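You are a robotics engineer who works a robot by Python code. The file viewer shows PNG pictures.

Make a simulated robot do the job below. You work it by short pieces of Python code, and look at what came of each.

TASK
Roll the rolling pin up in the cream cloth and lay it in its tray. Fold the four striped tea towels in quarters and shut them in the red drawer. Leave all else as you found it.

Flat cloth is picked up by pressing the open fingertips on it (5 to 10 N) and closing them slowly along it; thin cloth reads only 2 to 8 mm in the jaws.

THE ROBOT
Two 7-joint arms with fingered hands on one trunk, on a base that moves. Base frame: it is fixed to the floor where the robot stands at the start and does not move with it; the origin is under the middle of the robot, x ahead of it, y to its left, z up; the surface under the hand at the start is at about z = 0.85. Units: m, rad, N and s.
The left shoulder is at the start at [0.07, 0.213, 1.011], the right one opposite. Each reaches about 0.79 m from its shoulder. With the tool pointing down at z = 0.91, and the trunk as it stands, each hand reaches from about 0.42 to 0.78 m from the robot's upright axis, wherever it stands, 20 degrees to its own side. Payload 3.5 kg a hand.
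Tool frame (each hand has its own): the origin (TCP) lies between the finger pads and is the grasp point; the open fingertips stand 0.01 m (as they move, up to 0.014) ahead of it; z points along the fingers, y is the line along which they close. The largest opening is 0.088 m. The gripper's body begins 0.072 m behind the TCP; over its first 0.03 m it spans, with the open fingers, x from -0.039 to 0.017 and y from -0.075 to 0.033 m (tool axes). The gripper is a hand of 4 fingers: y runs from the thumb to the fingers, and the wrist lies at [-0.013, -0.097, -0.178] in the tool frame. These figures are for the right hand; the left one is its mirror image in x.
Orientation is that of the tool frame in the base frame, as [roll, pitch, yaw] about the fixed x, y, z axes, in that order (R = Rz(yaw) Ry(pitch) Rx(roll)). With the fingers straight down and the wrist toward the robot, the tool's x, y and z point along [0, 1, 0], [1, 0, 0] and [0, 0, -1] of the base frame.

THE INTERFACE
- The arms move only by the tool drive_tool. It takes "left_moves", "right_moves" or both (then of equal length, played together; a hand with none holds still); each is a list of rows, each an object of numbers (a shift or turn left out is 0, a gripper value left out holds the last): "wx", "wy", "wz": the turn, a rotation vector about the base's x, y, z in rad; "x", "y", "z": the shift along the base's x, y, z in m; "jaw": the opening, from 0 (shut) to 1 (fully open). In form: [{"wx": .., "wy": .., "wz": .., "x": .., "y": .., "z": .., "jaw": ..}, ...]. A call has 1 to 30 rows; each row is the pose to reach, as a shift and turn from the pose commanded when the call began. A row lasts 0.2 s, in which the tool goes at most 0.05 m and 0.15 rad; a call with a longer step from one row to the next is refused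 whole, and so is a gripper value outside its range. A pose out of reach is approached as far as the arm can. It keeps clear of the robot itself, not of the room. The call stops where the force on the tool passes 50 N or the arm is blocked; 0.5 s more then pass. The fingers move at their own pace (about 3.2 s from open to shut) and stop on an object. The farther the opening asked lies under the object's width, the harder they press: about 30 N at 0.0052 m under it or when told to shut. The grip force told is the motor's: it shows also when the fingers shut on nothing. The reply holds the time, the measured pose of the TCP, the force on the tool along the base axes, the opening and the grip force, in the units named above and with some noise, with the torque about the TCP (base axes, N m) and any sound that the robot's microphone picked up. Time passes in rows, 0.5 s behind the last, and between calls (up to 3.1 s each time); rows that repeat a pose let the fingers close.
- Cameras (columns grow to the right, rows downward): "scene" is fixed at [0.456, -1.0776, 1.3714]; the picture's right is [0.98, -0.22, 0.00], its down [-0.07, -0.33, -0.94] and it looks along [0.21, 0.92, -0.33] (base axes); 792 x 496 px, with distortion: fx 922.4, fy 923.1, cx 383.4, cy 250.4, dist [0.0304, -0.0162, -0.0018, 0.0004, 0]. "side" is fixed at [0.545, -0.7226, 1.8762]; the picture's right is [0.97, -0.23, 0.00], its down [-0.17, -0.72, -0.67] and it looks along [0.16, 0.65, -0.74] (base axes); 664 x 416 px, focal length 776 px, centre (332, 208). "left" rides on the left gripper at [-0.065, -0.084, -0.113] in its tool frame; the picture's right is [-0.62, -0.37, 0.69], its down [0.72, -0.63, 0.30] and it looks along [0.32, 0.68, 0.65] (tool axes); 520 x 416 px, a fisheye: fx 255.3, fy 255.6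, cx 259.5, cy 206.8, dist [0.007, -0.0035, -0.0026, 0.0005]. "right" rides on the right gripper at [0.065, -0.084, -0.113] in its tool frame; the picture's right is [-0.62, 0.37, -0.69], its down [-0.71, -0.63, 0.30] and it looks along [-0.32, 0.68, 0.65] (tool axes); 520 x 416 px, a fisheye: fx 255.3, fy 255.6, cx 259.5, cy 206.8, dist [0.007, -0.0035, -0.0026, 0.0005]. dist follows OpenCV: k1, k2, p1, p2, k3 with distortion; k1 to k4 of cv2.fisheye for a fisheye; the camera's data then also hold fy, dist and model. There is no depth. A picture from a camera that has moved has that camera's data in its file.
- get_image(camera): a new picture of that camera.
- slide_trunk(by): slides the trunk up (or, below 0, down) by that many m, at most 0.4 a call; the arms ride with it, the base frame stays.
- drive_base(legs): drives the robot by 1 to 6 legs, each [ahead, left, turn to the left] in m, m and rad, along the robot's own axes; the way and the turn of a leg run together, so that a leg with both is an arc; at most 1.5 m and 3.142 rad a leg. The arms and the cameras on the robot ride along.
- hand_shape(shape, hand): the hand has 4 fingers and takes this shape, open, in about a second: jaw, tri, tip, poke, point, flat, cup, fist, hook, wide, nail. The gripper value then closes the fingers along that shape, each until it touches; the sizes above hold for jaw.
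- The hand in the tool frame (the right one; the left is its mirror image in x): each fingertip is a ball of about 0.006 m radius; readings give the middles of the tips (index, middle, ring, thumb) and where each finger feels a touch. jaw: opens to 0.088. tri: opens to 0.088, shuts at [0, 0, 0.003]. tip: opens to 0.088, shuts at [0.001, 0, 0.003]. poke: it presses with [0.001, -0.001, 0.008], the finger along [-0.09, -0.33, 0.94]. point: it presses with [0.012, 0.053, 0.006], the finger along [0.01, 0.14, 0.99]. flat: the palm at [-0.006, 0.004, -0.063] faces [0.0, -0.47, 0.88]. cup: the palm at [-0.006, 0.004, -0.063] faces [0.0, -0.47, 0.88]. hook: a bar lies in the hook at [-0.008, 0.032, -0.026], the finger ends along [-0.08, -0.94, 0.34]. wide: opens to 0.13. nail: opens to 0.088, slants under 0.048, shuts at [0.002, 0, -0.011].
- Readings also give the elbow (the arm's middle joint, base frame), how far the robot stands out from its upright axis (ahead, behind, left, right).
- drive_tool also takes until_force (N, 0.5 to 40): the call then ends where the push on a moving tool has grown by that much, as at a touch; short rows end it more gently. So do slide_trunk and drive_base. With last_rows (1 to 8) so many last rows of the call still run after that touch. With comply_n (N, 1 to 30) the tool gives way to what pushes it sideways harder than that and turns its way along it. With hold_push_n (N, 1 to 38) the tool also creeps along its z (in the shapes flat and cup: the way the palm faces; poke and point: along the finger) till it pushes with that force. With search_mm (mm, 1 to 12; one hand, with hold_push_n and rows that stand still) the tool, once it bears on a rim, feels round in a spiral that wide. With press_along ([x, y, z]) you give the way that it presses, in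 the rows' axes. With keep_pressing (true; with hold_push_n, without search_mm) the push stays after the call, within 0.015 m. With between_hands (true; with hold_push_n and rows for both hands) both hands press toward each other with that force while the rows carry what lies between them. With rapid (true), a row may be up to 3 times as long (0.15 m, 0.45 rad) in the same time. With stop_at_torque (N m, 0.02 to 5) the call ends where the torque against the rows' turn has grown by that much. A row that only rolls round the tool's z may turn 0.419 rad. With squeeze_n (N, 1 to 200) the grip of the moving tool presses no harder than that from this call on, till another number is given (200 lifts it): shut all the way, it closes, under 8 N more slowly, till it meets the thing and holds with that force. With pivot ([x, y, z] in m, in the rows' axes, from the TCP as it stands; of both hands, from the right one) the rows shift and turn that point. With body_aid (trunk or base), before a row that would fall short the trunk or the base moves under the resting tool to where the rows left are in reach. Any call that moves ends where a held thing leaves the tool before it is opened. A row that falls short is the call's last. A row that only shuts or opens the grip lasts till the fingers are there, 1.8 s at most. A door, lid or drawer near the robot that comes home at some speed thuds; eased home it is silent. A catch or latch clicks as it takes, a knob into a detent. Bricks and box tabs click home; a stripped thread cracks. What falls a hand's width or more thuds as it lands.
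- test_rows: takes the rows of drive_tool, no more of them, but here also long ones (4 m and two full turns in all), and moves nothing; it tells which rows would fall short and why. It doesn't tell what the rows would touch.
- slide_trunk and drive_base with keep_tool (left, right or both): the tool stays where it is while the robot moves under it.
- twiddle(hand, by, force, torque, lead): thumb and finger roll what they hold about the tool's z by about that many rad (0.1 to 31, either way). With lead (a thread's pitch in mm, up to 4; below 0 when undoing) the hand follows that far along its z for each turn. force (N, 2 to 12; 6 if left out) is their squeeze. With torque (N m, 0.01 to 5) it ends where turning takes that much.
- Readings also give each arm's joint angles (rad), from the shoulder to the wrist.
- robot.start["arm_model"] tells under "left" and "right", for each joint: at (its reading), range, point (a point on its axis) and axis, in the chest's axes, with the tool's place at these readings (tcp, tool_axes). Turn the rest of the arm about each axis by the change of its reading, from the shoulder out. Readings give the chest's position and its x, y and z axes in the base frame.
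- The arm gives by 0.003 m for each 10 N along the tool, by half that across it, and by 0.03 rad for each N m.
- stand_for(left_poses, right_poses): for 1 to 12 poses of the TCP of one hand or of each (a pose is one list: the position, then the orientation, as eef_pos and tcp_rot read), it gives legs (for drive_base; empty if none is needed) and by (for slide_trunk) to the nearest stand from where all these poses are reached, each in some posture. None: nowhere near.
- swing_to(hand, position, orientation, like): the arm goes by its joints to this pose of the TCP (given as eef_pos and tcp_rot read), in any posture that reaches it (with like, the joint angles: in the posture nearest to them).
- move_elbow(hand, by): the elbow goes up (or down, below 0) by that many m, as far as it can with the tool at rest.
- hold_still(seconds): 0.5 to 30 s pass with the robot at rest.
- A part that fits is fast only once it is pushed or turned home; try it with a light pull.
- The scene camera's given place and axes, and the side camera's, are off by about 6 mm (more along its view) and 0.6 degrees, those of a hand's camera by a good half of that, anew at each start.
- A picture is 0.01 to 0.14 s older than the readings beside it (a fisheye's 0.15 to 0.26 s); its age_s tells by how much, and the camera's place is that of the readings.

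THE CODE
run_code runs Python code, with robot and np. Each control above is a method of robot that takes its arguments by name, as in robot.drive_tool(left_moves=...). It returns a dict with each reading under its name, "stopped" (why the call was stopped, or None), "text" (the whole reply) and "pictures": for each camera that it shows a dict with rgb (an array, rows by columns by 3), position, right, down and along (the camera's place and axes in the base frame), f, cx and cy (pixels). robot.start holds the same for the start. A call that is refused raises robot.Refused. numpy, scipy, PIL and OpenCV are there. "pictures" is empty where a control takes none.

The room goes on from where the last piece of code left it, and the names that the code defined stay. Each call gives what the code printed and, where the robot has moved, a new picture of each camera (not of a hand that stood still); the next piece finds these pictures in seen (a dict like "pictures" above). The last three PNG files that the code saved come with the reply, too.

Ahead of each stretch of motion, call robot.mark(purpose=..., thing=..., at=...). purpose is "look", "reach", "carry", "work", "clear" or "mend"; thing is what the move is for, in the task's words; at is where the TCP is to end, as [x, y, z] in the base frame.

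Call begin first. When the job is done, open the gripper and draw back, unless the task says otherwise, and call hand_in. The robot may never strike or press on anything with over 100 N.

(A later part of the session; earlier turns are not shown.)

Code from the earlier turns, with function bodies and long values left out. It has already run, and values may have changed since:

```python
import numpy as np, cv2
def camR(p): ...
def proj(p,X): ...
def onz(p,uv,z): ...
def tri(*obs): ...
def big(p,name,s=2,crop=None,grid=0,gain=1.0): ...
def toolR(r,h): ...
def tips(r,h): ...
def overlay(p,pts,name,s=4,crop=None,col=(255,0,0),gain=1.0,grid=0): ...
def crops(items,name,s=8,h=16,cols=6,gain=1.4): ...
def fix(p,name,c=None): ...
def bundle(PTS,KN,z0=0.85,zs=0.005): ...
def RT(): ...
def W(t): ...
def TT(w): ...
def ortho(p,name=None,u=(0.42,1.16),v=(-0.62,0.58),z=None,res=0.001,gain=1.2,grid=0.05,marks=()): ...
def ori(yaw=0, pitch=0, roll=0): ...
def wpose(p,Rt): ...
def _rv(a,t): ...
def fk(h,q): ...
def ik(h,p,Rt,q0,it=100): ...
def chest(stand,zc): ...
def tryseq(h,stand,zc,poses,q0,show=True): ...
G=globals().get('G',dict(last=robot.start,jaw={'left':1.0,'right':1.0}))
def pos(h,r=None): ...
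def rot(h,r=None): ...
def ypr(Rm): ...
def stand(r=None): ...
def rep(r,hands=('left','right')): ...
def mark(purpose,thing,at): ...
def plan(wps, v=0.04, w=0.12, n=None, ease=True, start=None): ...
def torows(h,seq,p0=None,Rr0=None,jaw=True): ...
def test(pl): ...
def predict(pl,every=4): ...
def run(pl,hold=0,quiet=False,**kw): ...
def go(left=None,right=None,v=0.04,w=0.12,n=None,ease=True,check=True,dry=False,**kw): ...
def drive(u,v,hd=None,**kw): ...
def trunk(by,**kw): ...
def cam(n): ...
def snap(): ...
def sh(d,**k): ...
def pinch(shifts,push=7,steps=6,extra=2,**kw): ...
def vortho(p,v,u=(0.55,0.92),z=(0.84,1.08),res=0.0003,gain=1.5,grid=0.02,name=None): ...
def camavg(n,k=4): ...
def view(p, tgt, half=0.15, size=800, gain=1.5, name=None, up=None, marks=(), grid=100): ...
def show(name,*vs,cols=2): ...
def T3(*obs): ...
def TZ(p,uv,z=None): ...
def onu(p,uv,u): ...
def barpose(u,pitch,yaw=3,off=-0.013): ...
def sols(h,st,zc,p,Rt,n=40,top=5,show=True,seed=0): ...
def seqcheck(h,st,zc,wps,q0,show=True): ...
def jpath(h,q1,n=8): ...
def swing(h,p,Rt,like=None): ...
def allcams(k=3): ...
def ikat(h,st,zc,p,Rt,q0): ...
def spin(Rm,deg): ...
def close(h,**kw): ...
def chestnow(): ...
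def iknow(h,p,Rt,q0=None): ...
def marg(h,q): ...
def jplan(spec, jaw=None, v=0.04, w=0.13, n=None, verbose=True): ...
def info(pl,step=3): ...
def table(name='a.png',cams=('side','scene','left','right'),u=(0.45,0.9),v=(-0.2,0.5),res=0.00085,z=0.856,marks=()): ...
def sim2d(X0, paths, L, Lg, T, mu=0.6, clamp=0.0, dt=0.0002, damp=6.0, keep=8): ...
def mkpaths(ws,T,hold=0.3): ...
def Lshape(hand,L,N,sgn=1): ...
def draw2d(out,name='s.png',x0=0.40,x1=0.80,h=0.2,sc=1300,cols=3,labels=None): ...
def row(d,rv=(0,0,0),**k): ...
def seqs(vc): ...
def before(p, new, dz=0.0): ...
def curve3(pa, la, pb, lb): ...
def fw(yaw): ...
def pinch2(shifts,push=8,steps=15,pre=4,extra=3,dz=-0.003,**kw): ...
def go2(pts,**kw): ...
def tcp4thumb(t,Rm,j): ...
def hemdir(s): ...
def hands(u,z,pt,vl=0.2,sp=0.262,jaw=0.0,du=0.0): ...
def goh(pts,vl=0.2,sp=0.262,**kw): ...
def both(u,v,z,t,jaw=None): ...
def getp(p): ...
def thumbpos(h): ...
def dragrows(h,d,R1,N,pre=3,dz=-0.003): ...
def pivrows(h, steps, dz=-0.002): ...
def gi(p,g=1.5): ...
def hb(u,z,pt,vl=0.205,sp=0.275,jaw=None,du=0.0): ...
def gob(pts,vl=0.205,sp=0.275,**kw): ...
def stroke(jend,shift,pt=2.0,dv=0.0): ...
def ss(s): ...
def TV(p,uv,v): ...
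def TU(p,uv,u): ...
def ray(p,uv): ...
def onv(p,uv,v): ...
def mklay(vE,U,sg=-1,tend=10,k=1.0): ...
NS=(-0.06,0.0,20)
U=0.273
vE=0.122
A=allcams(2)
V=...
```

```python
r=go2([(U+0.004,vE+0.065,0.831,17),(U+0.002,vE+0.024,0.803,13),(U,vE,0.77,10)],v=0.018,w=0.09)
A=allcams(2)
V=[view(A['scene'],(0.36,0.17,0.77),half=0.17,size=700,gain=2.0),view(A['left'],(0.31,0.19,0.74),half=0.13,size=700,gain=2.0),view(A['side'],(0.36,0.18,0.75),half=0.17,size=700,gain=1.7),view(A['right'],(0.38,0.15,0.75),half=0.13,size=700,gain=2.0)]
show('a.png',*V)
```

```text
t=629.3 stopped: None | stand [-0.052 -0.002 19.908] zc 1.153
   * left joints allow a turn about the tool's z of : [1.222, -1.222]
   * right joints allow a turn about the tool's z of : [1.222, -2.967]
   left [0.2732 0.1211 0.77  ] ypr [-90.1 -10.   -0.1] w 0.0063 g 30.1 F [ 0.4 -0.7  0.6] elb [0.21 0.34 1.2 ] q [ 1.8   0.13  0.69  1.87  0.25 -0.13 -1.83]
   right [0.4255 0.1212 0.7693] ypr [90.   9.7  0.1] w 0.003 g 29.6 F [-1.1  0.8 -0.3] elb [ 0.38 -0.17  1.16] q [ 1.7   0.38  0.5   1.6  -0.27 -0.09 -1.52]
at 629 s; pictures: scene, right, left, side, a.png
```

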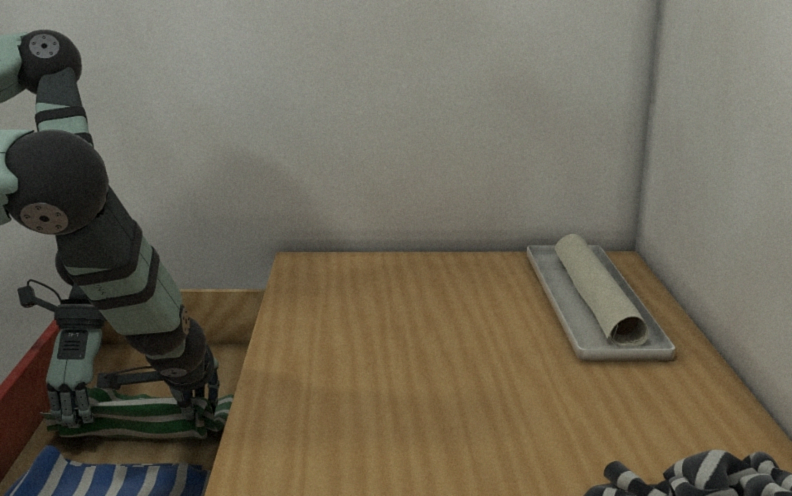

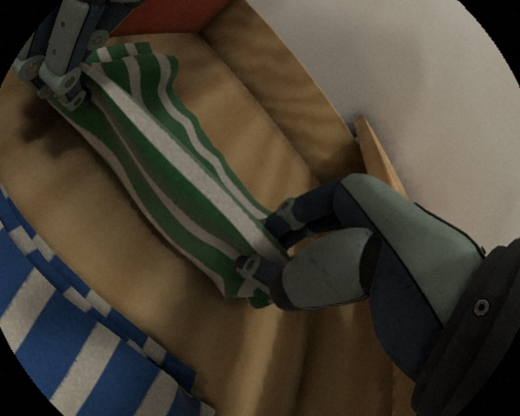

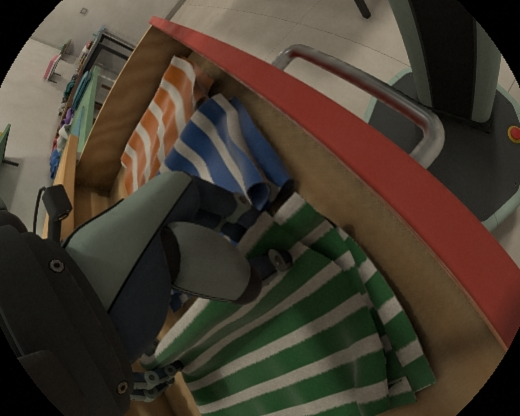

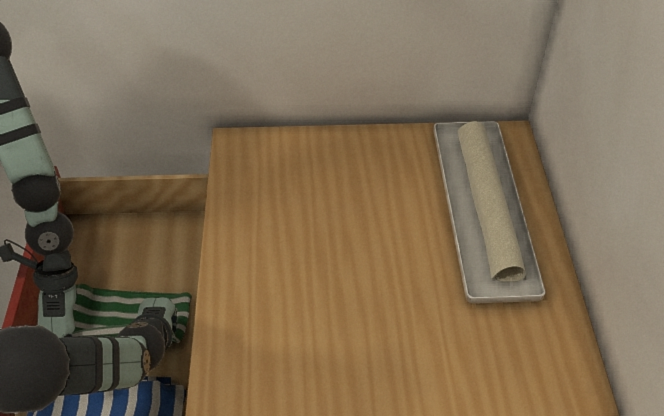

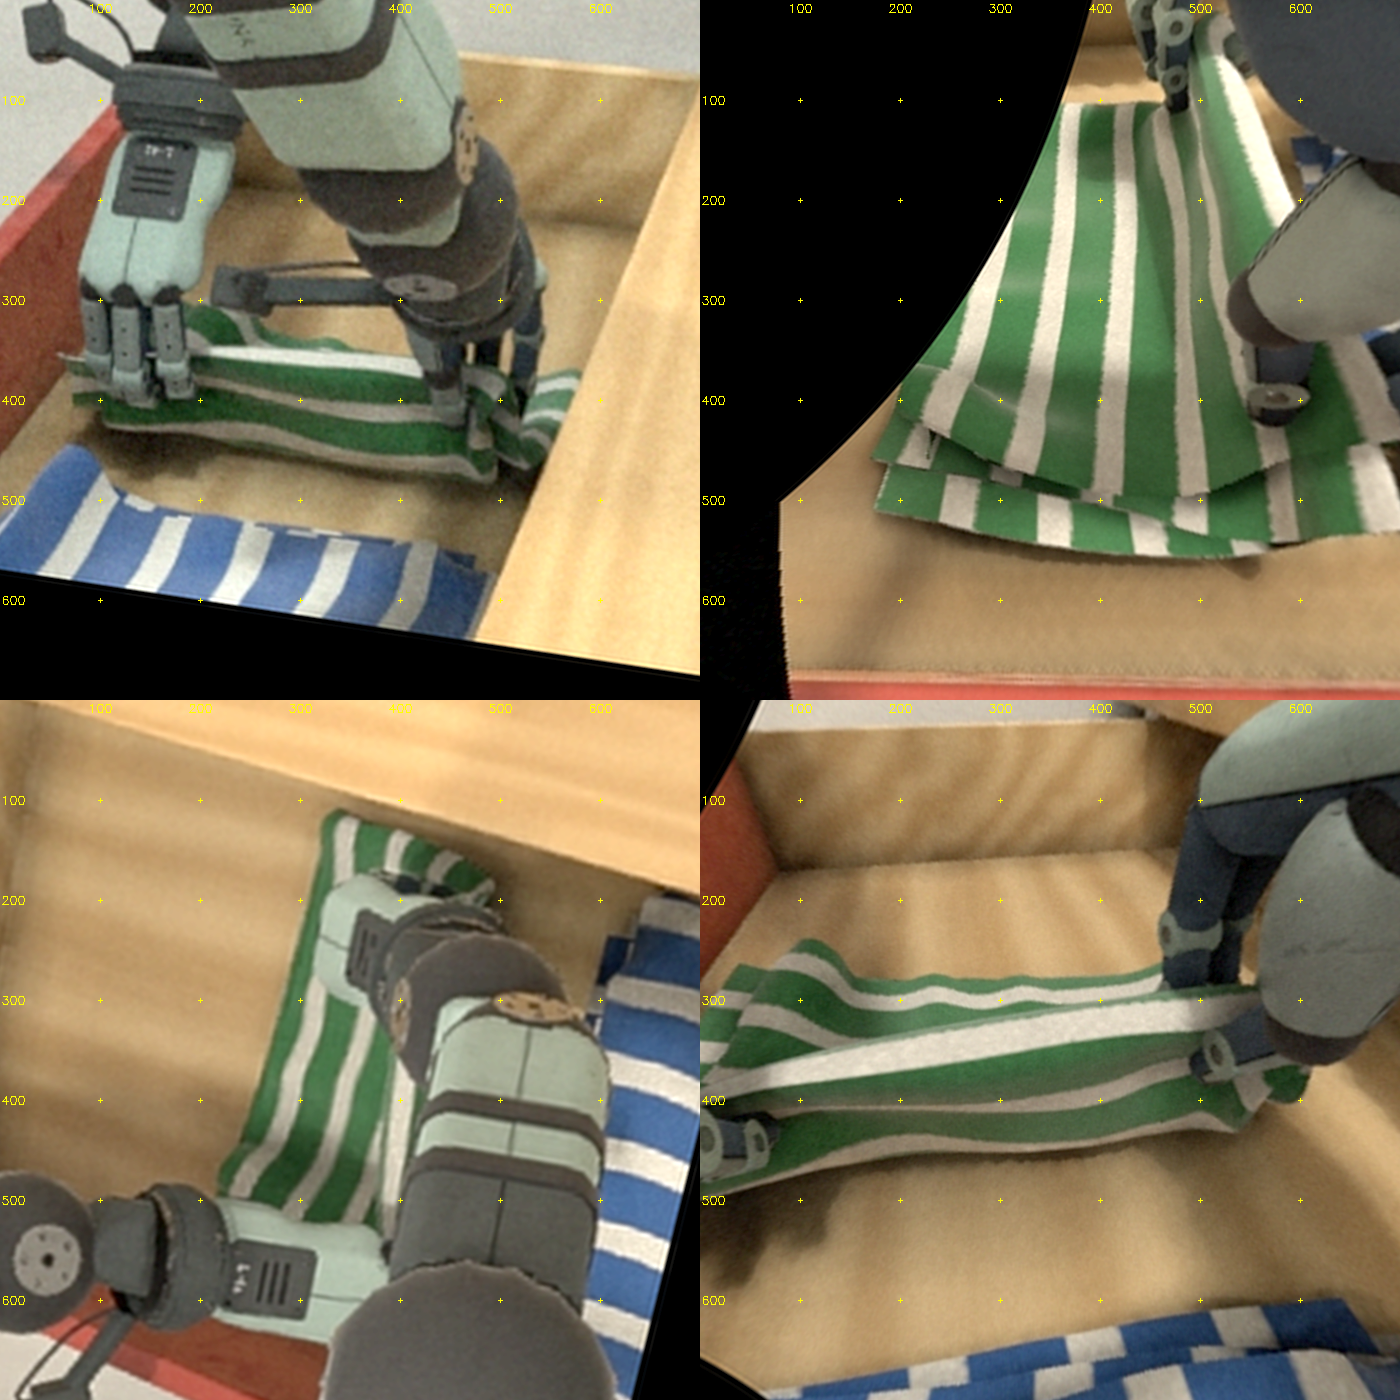

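```python
mark('clear','green striped tea towel',(U,vE-0.012,0.93))
rows=[sh((0,-0.002,0),jaw=0.08),sh((0,-0.005,0),jaw=0.16),sh((0,-0.008,0.001),jaw=0.24),sh((0,-0.011,0.005),jaw=0.32),sh((0,-0.013,0.014),jaw=0.38),sh((0,-0.014,0.03),jaw=0.38),sh((0,-0.014,0.055),jaw=0.38),sh((0,-0.014,0.09),jaw=0.38),sh((0,-0.014,0.125),jaw=0.38),sh((0,-0.014,0.155),jaw=0.38),sh((0,-0.014,0.17),jaw=0.38)]
r=robot.drive_tool(left_moves=rows,right_moves=rows); rep(r); G['jaw']={'left':0.38,'right':0.38}
A=allcams(3)
V=[view(A['scene'],(0.36,0.15,0.75),half=0.17,size=700,gain=2.0),view(A['left'],(0.33,0.16,0.74),half=0.16,size=700,gain=2.0),view(A['side'],(0.36,0.16,0.74),half=0.17,size=700,gain=1.7),view(A['right'],(0.36,0.14,0.74),half=0.16,size=700,gain=2.0)]
show('a.png',*V)
```

```text
t=632.0 stopped: None | stand [-0.052 -0.002 19.908] zc 1.152
   * left joints allow a turn about the tool's z of : [1.222, -1.571]
   * right joints allow a turn about the tool's z of : [1.222, -2.443]
   left [0.2738 0.1072 0.9402] ypr [-90.  -10.   -0.2] w 0.0304 g 0.2 F [ 0.7 -0.2  0.5] elb [0.15 0.35 1.32] q [ 2.23  0.25  0.91  2.06  0.36 -0.4  -1.57]
   right [0.4257 0.107  0.9399] ypr [90.1  9.7  0.1] w 0.0304 g 0.1 F [-0.9  0.7 -0.6] elb [ 0.34 -0.22  1.29] q [ 2.22  0.5   0.48  1.9  -0.12 -0.22 -1.33]
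at 632 s; pictures: scene, right, left, side, a.png
```

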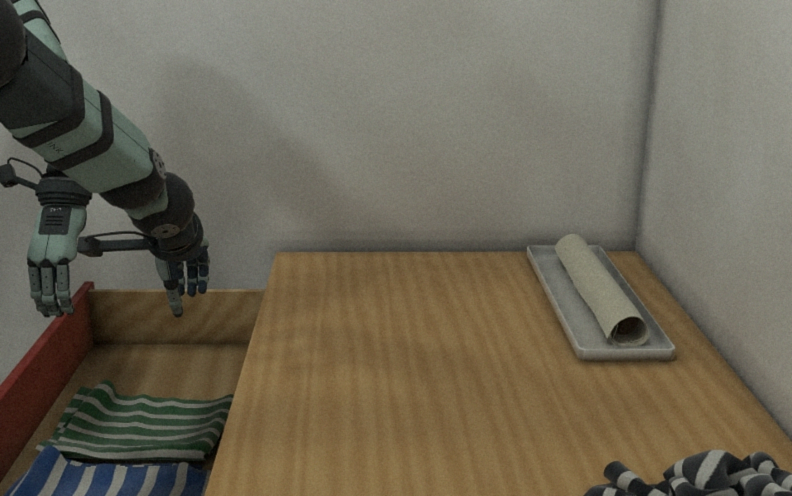

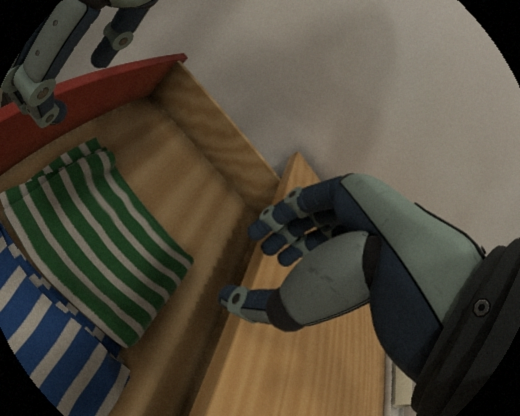

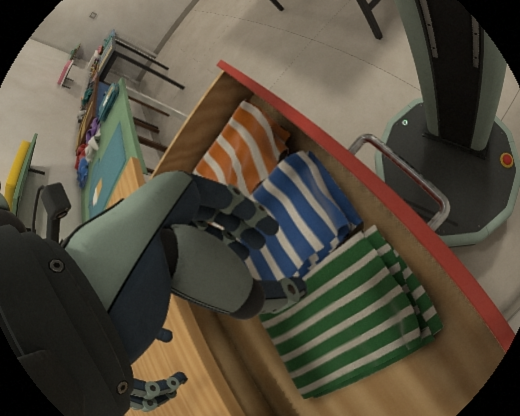

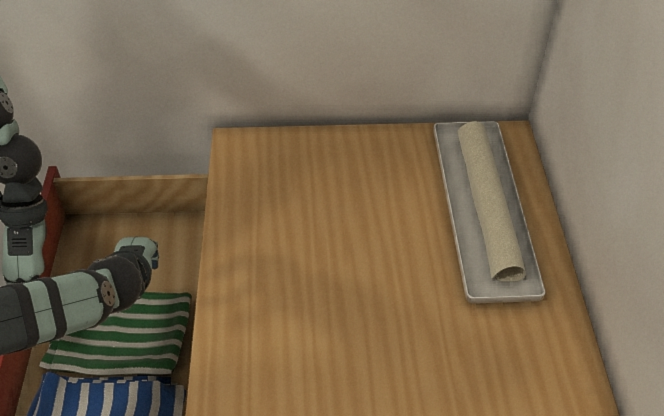

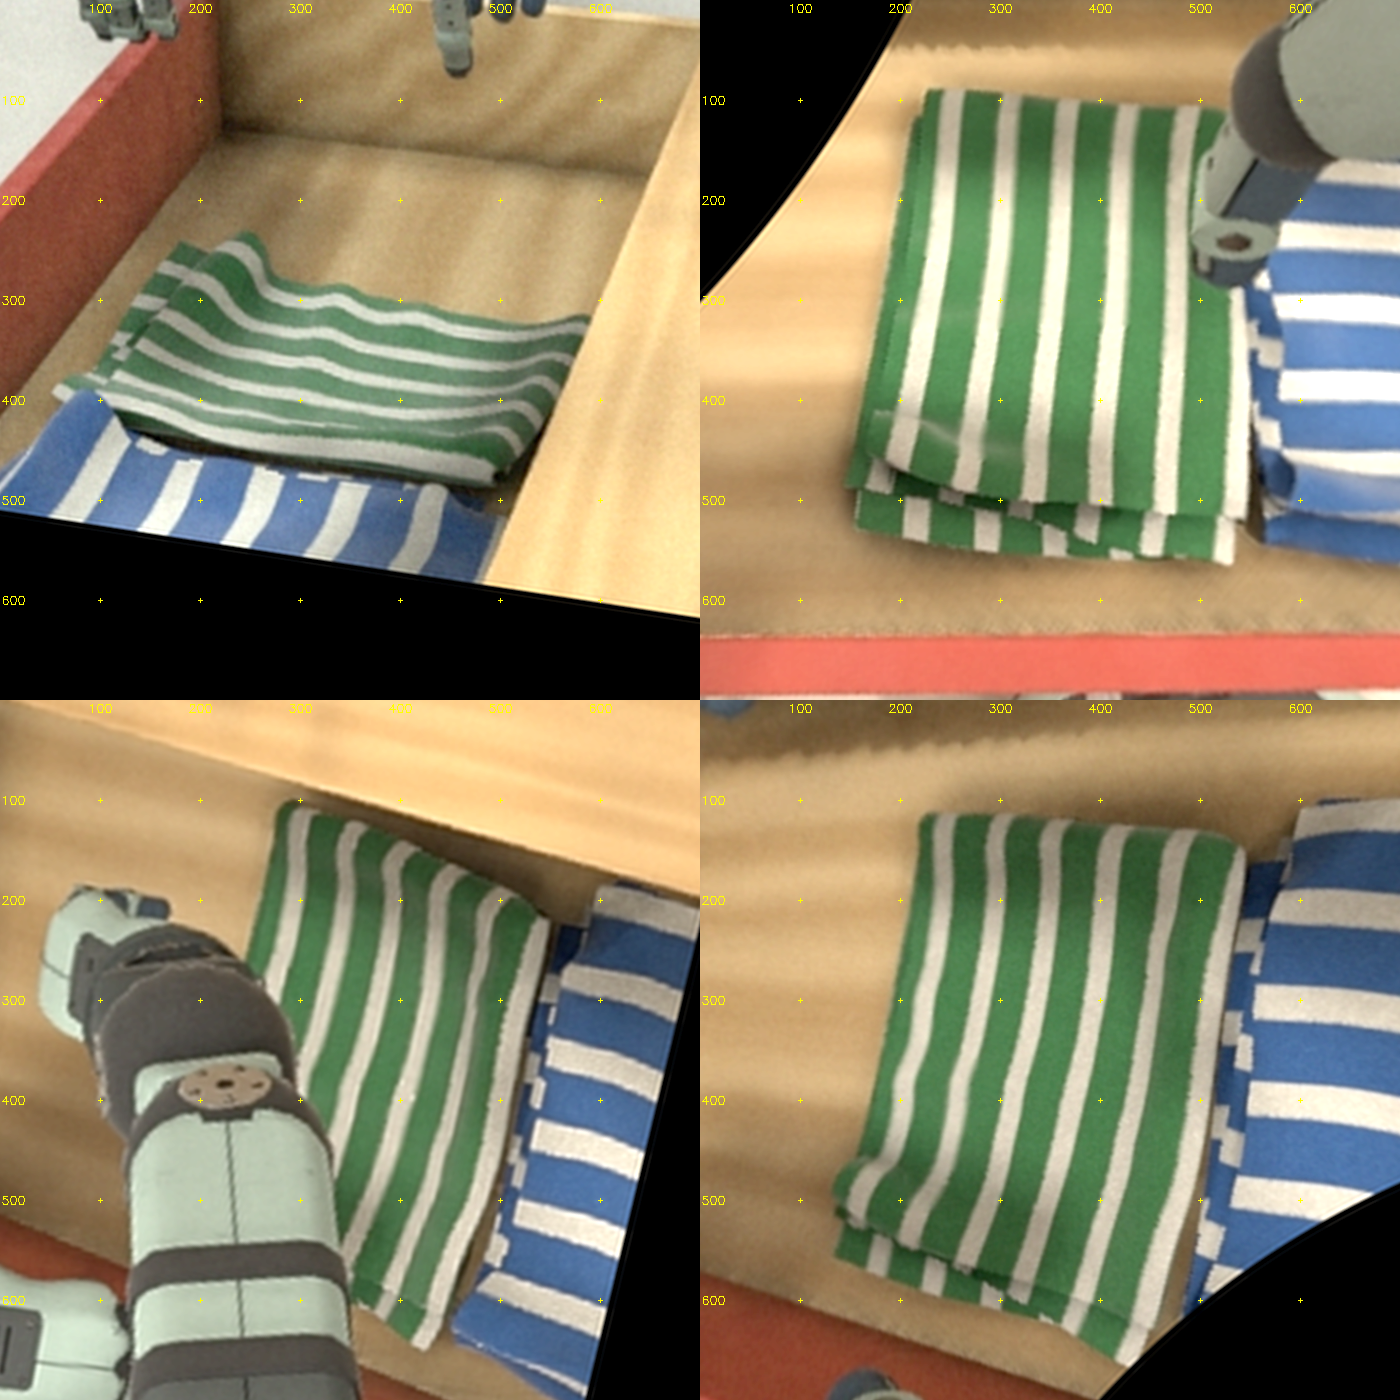

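```python
qL=G['last']['left_joint angles']; qR=G['last']['right_joint angles']
for st,zc in [((0.148,-0.13,0),1.153),((0.148,-0.13,0),1.05),((0.148,-0.08,0),1.05),((0.148,-0.2,10),1.05)]:
    for tgt,pt in [((0.88,-0.25,0.865),5),((0.90,-0.30,0.865),15),((0.93,-0.25,0.87),30)]:
        print(tgt,pt,end=' ')
        seqcheck('right',st,zc,[((0.7,-0.22,0.98),ori(40,10,0)),((0.8,-0.25,0.98),ori(0,20,0)),(tgt,ori(0,pt,0))],qR)
    seqcheck('left',st,zc,[((0.6,-0.05,0.98),ori(-60,10,0)),((0.75,-0.03,1.0),ori(-25,20,0)),((0.84,-0.2,0.865),ori(-20,15,0))],qL)
```

```text
(0.88, -0.25, 0.865) 5    right (0.148, -0.13, 0) 1.153 err 0.0001 margin 0.38 (j2) elbow max v -0.32 end q [ 1.66 -0.02  0.55  0.64  0.45 -0.18 -0.42] [ 0.51 -0.32  1.15]
(0.9, -0.3, 0.865) 15    right (0.148, -0.13, 0) 1.153 err 0.0001 margin 0.52 (j2) elbow max v -0.36 end q [ 1.67  0.12  0.52  0.79  0.28  0.06 -0.45] [ 0.51 -0.36  1.16]
(0.93, -0.25, 0.87) 30    right (0.148, -0.13, 0) 1.153 err 0.0002 margin 0.39 (j2) elbow max v -0.33 end q [ 1.55 -0.01  0.51  0.65  0.2   0.31 -0.41] [ 0.51 -0.33  1.12]
   left (0.148, -0.13, 0) 1.153 err 0.0002 margin 0.24 (j2) elbow max v 0.28 end q [ 1.59 -0.16  0.89  0.76  0.41  0.15 -0.76] [0.5  0.01 1.14]
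(0.88, -0.25, 0.865) 5    right (0.148, -0.13, 0) 1.05 err 0.0002 margin 0.39 (j2) elbow max v -0.32 end q [ 1.91 -0.01  0.5   0.8   0.49 -0.3  -0.35] [ 0.5  -0.32  1.13]
(0.9, -0.3, 0.865) 15    right (0.148, -0.13, 0) 1.05 err 0.0002 margin 0.43 (j1) elbow max v -0.37 end q [ 1.93  0.13  0.48  0.95  0.34 -0.04 -0.38] [ 0.5  -0.37  1.13]
(0.93, -0.25, 0.87) 30    right (0.148, -0.13, 0) 1.05 err 0.0002 margin 0.43 (j1) elbow max v -0.34 end q [ 1.85  0.03  0.48  0.91  0.29  0.26 -0.32] [ 0.51 -0.34  1.11]
   left (0.148, -0.13, 0) 1.05 err 0.0002 margin 0.27 (j2) elbow max v 0.28 end q [ 1.85 -0.13  0.89  0.91  0.52  0.05 -0.63] [0.5  0.02 1.11]
(0.88, -0.25, 0.865) 5    right (0.148, -0.08, 0) 1.05 err 0.0002 margin 0.38 (j1) elbow max v -0.31 end q [ 1.94  0.1   0.48  0.87  0.44 -0.28 -0.4 ] [ 0.5  -0.31  1.13]
(0.9, -0.3, 0.865) 15    right (0.148, -0.08, 0) 1.05 err 0.0002 margin 0.38 (j1) elbow max v -0.35 end q [ 1.94  0.23  0.46  0.96  0.28 -0.06 -0.45] [ 0.5  -0.35  1.13]
(0.93, -0.25, 0.87) 30    right (0.148, -0.08, 0) 1.05 err 0.0002 margin 0.38 (j1) elbow max v -0.32 end q [ 1.87  0.15  0.47  0.96  0.2   0.27 -0.4 ] [ 0.5  -0.32  1.11]
   left (0.148, -0.08, 0) 1.05 err 0.0002 margin 0.07 (j2) elbow max v 0.29 end q [ 1.77 -0.33  0.86  0.62  0.56 -0.06 -0.63] [0.49 0.02 1.09]
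(0.88, -0.25, 0.865) 5    right (0.148, -0.2, 10) 1.05 err 0.0002 margin 0.34 (j1) elbow max v -0.36 end q [ 2.02  0.08  0.47  1.02  0.55 -0.18 -0.21] [ 0.53 -0.36  1.15]
(0.9, -0.3, 0.865) 15    right (0.148, -0.2, 10) 1.05 err 0.0002 margin 0.34 (j1) elbow max v -0.40 end q [ 2.05  0.21  0.41  1.18  0.42  0.08 -0.23] [ 0.53 -0.4   1.16]
(0.93, -0.25, 0.87) 30    right (0.148, -0.2, 10) 1.05 err 0.0001 margin 0.34 (j1) elbow max v -0.36 end q [ 1.94  0.08  0.4   1.09  0.41  0.36 -0.14] [ 0.53 -0.36  1.13]
   left (0.148, -0.2, 10) 1.05 err 0.0002 margin 0.19 (j2) elbow max v 0.23 end q [ 1.8  -0.21  0.93  0.78  0.45 -0.06 -0.78] [ 0.47 -0.01  1.1 ]
at 632 s; pictures: none, as the robot has not moved
```

```python
mark('reach','black striped tea towel',(0.81,-0.27,0.985))
drive(0.145,-0.13,0)
r=go(left=[((0.60,-0.07,0.975),ori(-65,5,0),0.5),((0.73,-0.02,1.0),ori(-20,15,0),0.6)],right=[((0.73,-0.25,0.97),ori(38,12,0),0.5),((0.82,-0.29,0.975),ori(0,15,0),0.6)],v=0.035,w=0.14)
A=allcams(5)
V=[view(A['right'],(0.95,-0.26,0.87),half=0.16,size=700,gain=2.3),view(A['left'],(0.95,-0.26,0.87),half=0.16,size=700,gain=2.3)]
show('a.png',*V)
```

```text
t=634.2 stopped: None | stand [ 0.139 -0.129 -0.432] zc 1.152
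   left [ 0.4882 -0.1422  0.9392] ypr [-109.9   -9.9   -0.1] w 0.0304 g 0.1 F [-0.  -0.4  0.9] elb [0.45 0.13 1.32] q [ 2.23  0.25  0.91  2.07  0.36 -0.39 -1.57]
   right [ 0.6312 -0.1936  0.9384] ypr [70.2  9.8  0.3] w 0.0304 g 0.0 F [-1.2  1.1 -0.5] elb [ 0.44 -0.47  1.29] q [ 2.22  0.5   0.48  1.89 -0.12 -0.22 -1.33]
t=637.3 stopped: None | stand [ 0.139 -0.129 -0.375] zc 1.152
   * left joints allow a turn about the tool's z of : [3.665, -2.094]
   * right joints allow a turn about the tool's z of : [1.047, -1.571]
   left [ 0.7287 -0.0185  1.001 ] ypr [-20.   15.2  -0. ] w 0.0535 g 0.1 F [-0.3 -0.9  0.3] elb [0.43 0.23 1.29] q [ 2.22  0.58  0.82  1.89  0.49  0.33 -0.69]
   right [ 0.8186 -0.2885  0.9759] ypr [ 0.  15.  -0.2] w 0.0531 g 0.0 F [-0.9  1.4 -0.6] elb [ 0.46 -0.41  1.29] q [ 2.15  0.28  0.58  1.49  0.48  0.25 -0.33]
at 637 s; pictures: scene, right, left, side, a.png
```

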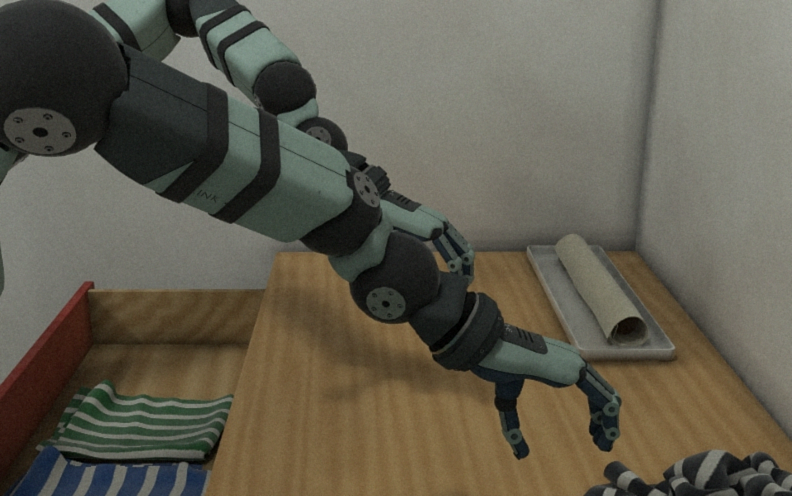

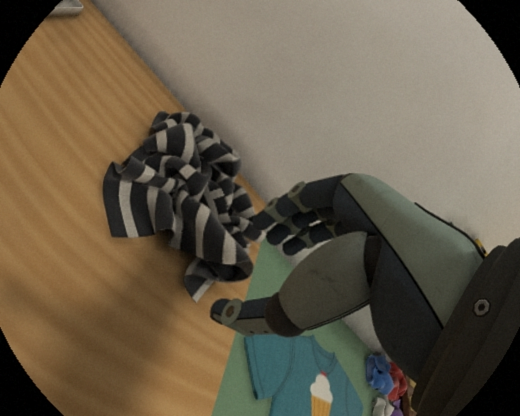

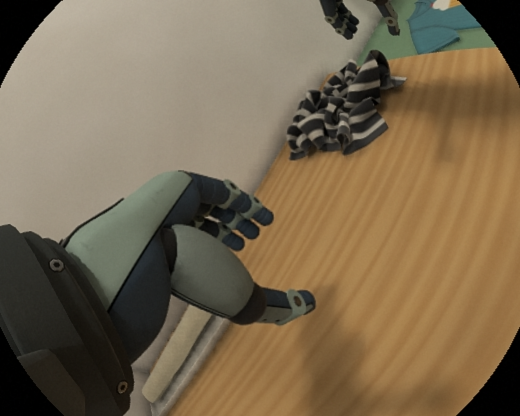

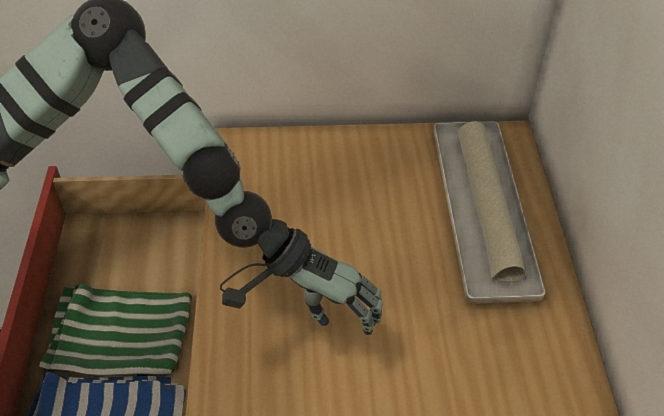

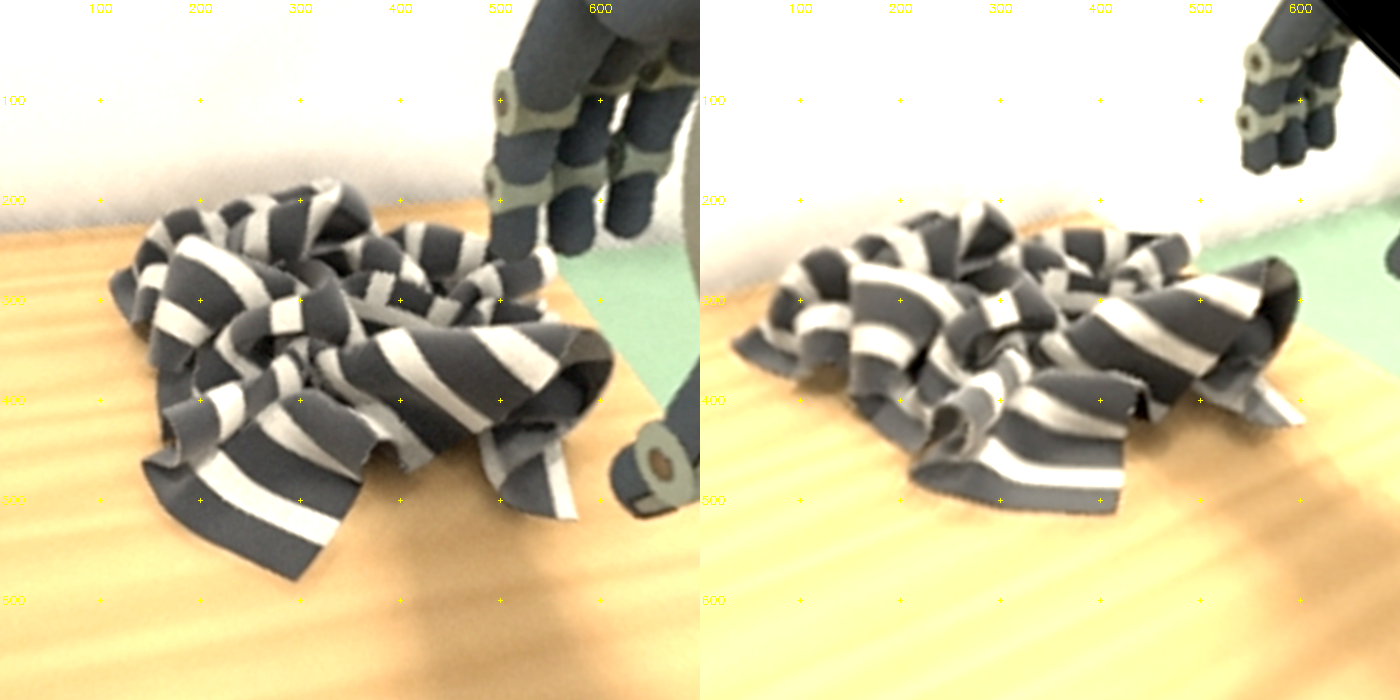

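```python
A=allcams(12)
V=[view(A['right'],(0.89,-0.27,0.87),half=0.095,size=900,gain=2.6),view(A['left'],(0.89,-0.27,0.87),half=0.095,size=900,gain=2.6)]
show('a.png',*V)
V0=[view(A['right'],(0.95,-0.26,0.87),half=0.16,size=700,gain=2.3),view(A['left'],(0.95,-0.26,0.87),half=0.16,size=700,gain=2.3)]
print('C1',T3((V0[0],(297,580)),(V0[1],(418,513))))
print('C2',T3((V0[0],(577,518)),(V0[1],(606,422))))
print('w1',T3((V0[0],(332,532)),(V0[1],(422,478))))
print('w2',T3((V0[0],(358,472)),(V0[1],(424,430))))
print('w5',T3((V0[0],(548,380)),(V0[1],(555,305))))
```

```text
C1 (array([ 0.8447, -0.224 ,  0.8589]), [0.001, 0.001])
C2 (array([ 0.8535, -0.3286,  0.8586]), [0.001, 0.001])
w1 (array([ 0.8622, -0.2385,  0.8586]), [0.001, 0.001])
w2 (array([ 0.8805, -0.2517,  0.8668]), [0.0002, 0.0002])
w5 (array([ 0.8817, -0.32  ,  0.9038]), [0.0014, 0.0014])
at 637 s; pictures: a.png
```

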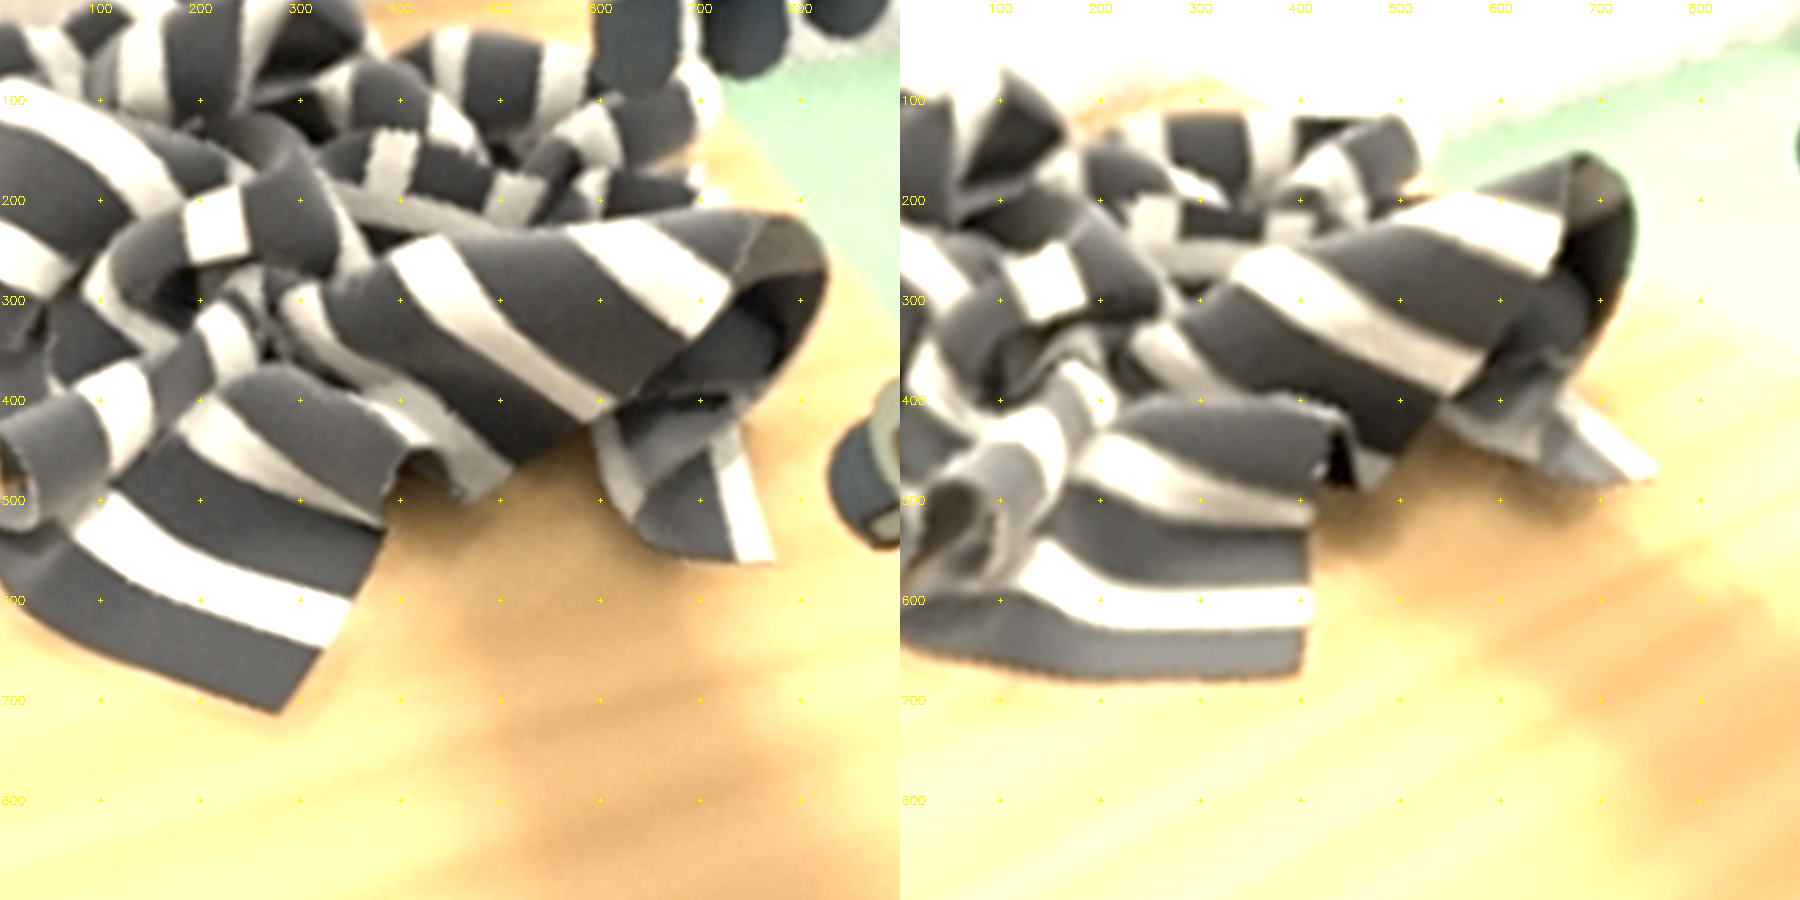

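```python
RL=ori(-25,36,0); jl=0.7
tL=np.array([0.865,-0.231,0.862])
mark('reach','black striped tea towel',tuple(tcp4thumb(tL,RL,jl)))
r=go(left=[((0.81,-0.12,0.97),ori(-23,28,0),jl),(tuple(tcp4thumb(tL+[-0.012,0.004,0.028],RL,jl)),RL,jl)],
     right=[((0.81,-0.37,0.975),ori(8,25,0),0.7),((0.82,-0.41,0.96),ori(15,33,0),0.7)],v=0.03)
A=allcams(5)
V=[view(A['left'],(0.865,-0.23,0.86),half=0.06,size=700,gain=2.3,marks=[tuple(tL-[0,0,0.005])]),view(A['right'],(0.865,-0.28,0.86),half=0.09,size=700,gain=2.3,marks=[tuple(tL-[0,0,0.005])])]
show('a.png',*V)
```

```text
t=640.6 stopped: None | stand [ 0.139 -0.129 -0.375] zc 1.153
   * left joints allow a turn about the tool's z of : [0.524, -0.698]
   * right joints allow a turn about the tool's z of : [2.094, -1.571]
   left [ 0.8791 -0.239   0.9128] ypr [-25.   35.5   0.1] w 0.0637 g 0.1 F [ 0.1 -0.6  0.6] elb [0.5  0.01 1.12] q [ 1.54 -0.18  0.82  0.68  0.04  0.31 -0.85]
   right [ 0.8206 -0.4111  0.9591] ypr [15.  32.9 -0. ] w 0.0637 g 0.1 F [-0.8  1.3 -0.4] elb [ 0.43 -0.53  1.24] q [ 2.07  0.71  0.33  1.52 -0.35  0.28 -0.99]
at 641 s; pictures: scene, right, left, side, a.png
```

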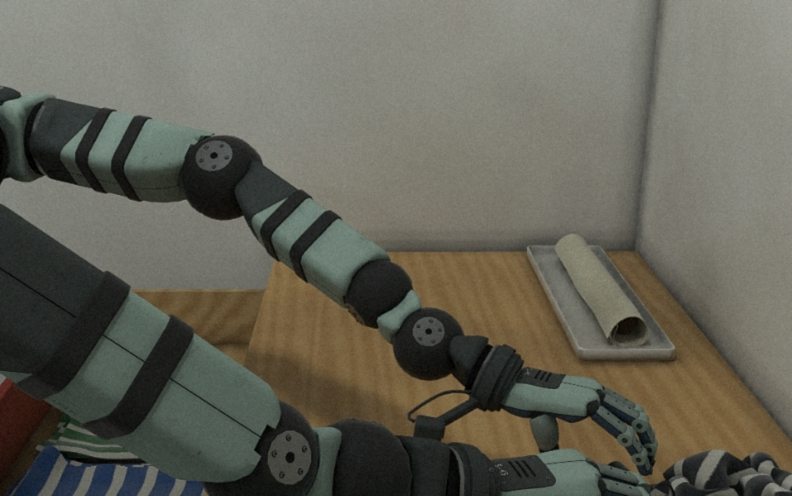

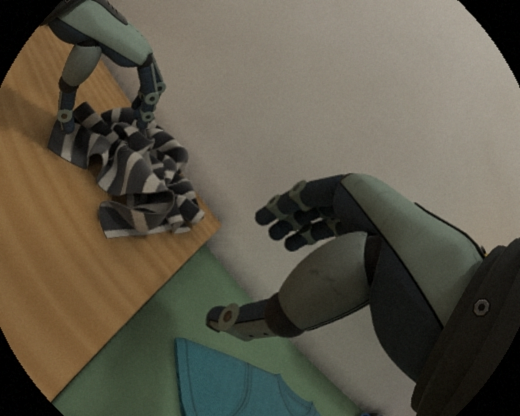

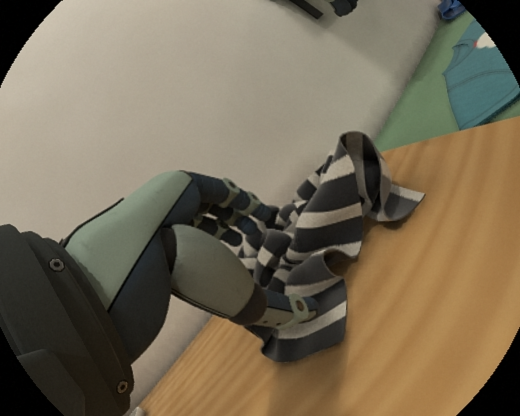

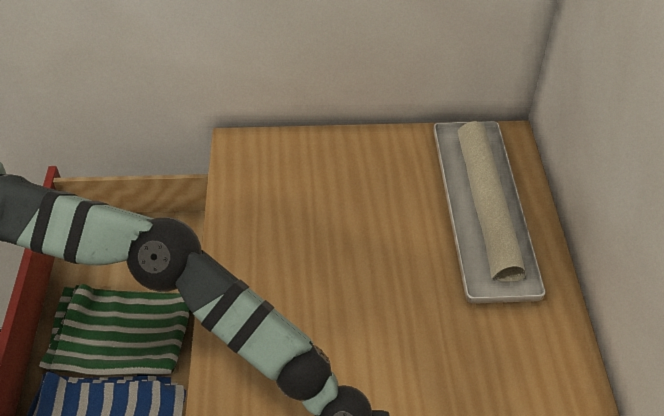

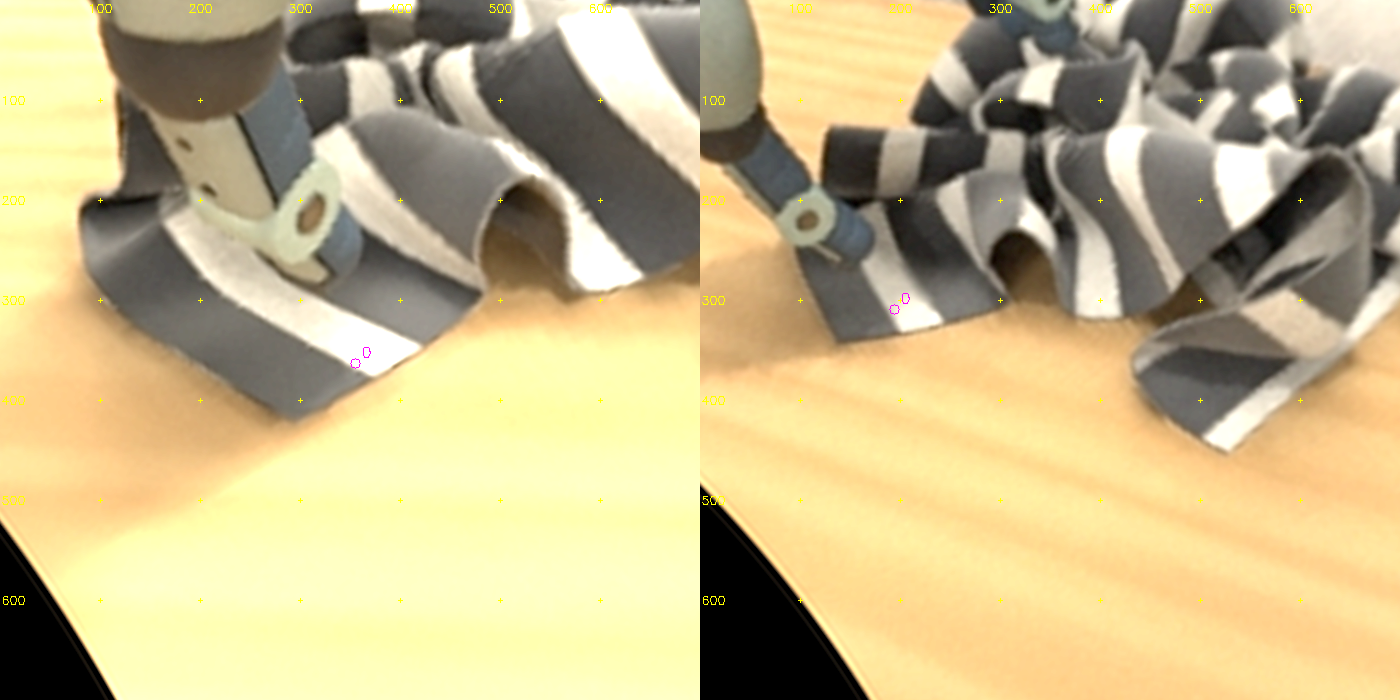

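```python
print('thumb',thumbpos('left'),T3((V[0],(330,256)),(V[1],(150,243))))
print('C1',T3((V[0],(297,422)),(V[1],(137,343))))
print('w1a',T3((V[0],(377,377)),(V[1],(207,334))))
print('w1b',T3((V[0],(422,345)),(V[1],(243,326))))
print('w2',T3((V[0],(482,292)),(V[1],(308,303))))
V2=[view(A['left'],(0.87,-0.32,0.865),half=0.05,size=700,gain=2.3),view(A['right'],(0.87,-0.32,0.865),half=0.05,size=700,gain=2.5)]
show('a.png',*V2)
```

```text
thumb [ 0.85342948 -0.22703812  0.88890067] (array([ 0.8538, -0.2282,  0.8839]), [0.0009, 0.0009])
C1 (array([ 0.85  , -0.2227,  0.8539]), [0.0016, 0.0016])
w1a (array([ 0.8652, -0.2349,  0.852 ]), [0.0018, 0.0018])
w1b (array([ 0.8719, -0.2427,  0.8539]), [0.0024, 0.0024])
w2 (array([ 0.8888, -0.2538,  0.8552]), [0.0022, 0.0022])
at 641 s; pictures: a.png
```

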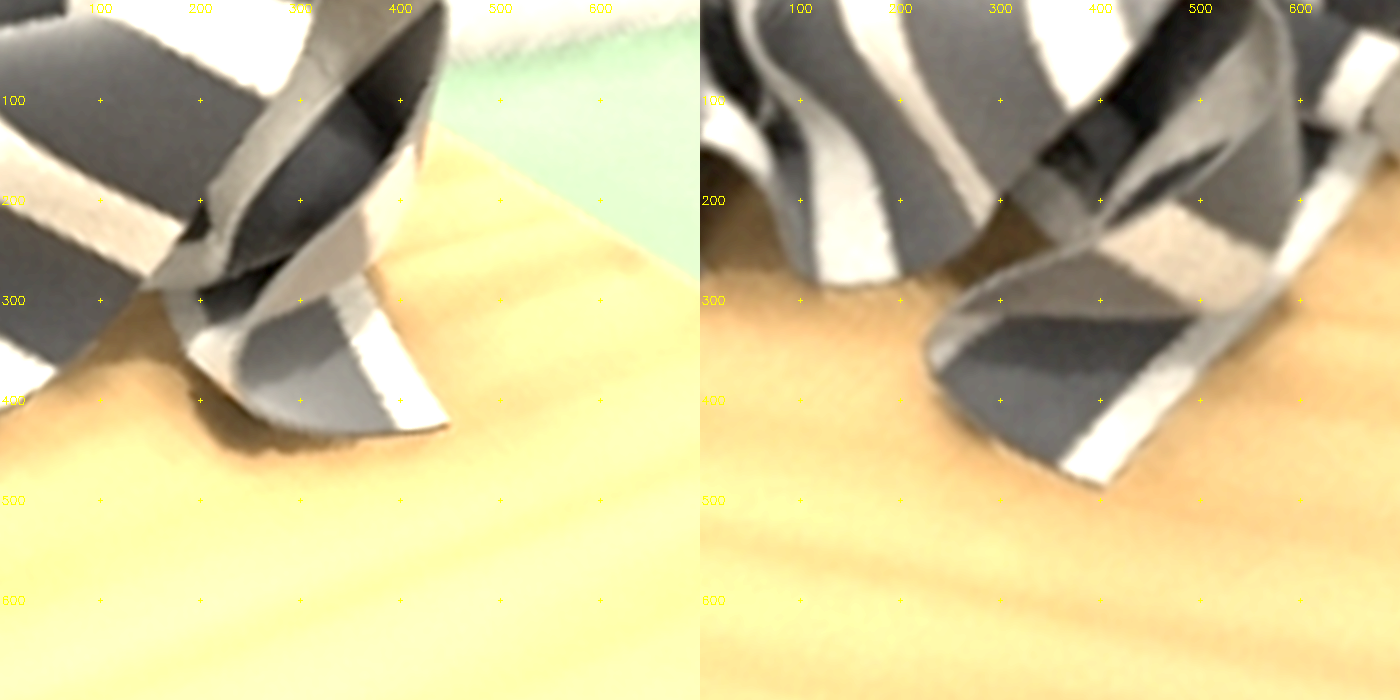

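```python
RL=ori(-25,40,0); jl=0.82
mark('reach','black striped tea towel',tuple(tcp4thumb((0.8715,-0.228,0.867),RL,jl)))
r=go(left=[(tuple(tcp4thumb((0.869,-0.228,0.88),RL,jl)),RL,jl),(tuple(tcp4thumb((0.8715,-0.228,0.867),RL,jl)),RL,jl)],v=0.012)
mark('work','black striped tea towel',tuple(tcp4thumb((0.77,-0.10,0.865),ori(-15,34,0),jl)))
rows=pivrows('left',[((0,0,0),RL,jl,3),((-0.01,0.006,0),RL,jl,2),((-0.05,0.05,0),ori(-21,38,0),jl,4),((-0.095,0.12,0),ori(-15,34,0),jl,5),((-0.10,0.128,0),ori(-15,34,0),jl,1)])
r=robot.drive_tool(left_moves=rows,hold_push_n=4.5,press_along=[0,0,-1]); rep(r)
A=allcams(5)
V=[view(A['left'],(0.81,-0.17,0.86),half=0.13,size=700,gain=2.0),view(A['right'],(0.85,-0.25,0.86),half=0.13,size=700,gain=2.2)]
show('a.png',*V)
```

```text
NOT RUN ['left hand would fall short: row 3, 4 (row 3: the arm is stretched; short by 0.007 m and 0.0 rad; the last pose is in reach with the trunk moved by -0.05 m; with body_aid the robot looks for a place from which the rows are in reach)']
Traceback (most recent call last):
  File "code310", line 3, in <module>
    r=go(left=[(tuple(tcp4thumb((0.869,-0.228,0.88),RL,jl)),RL,jl),(tuple(tcp4thumb((0.8715,-0.228,0.867),RL,jl)),RL,jl)],v=0.012)
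RuntimeError: short
at 641 s; pictures: scene, side
```

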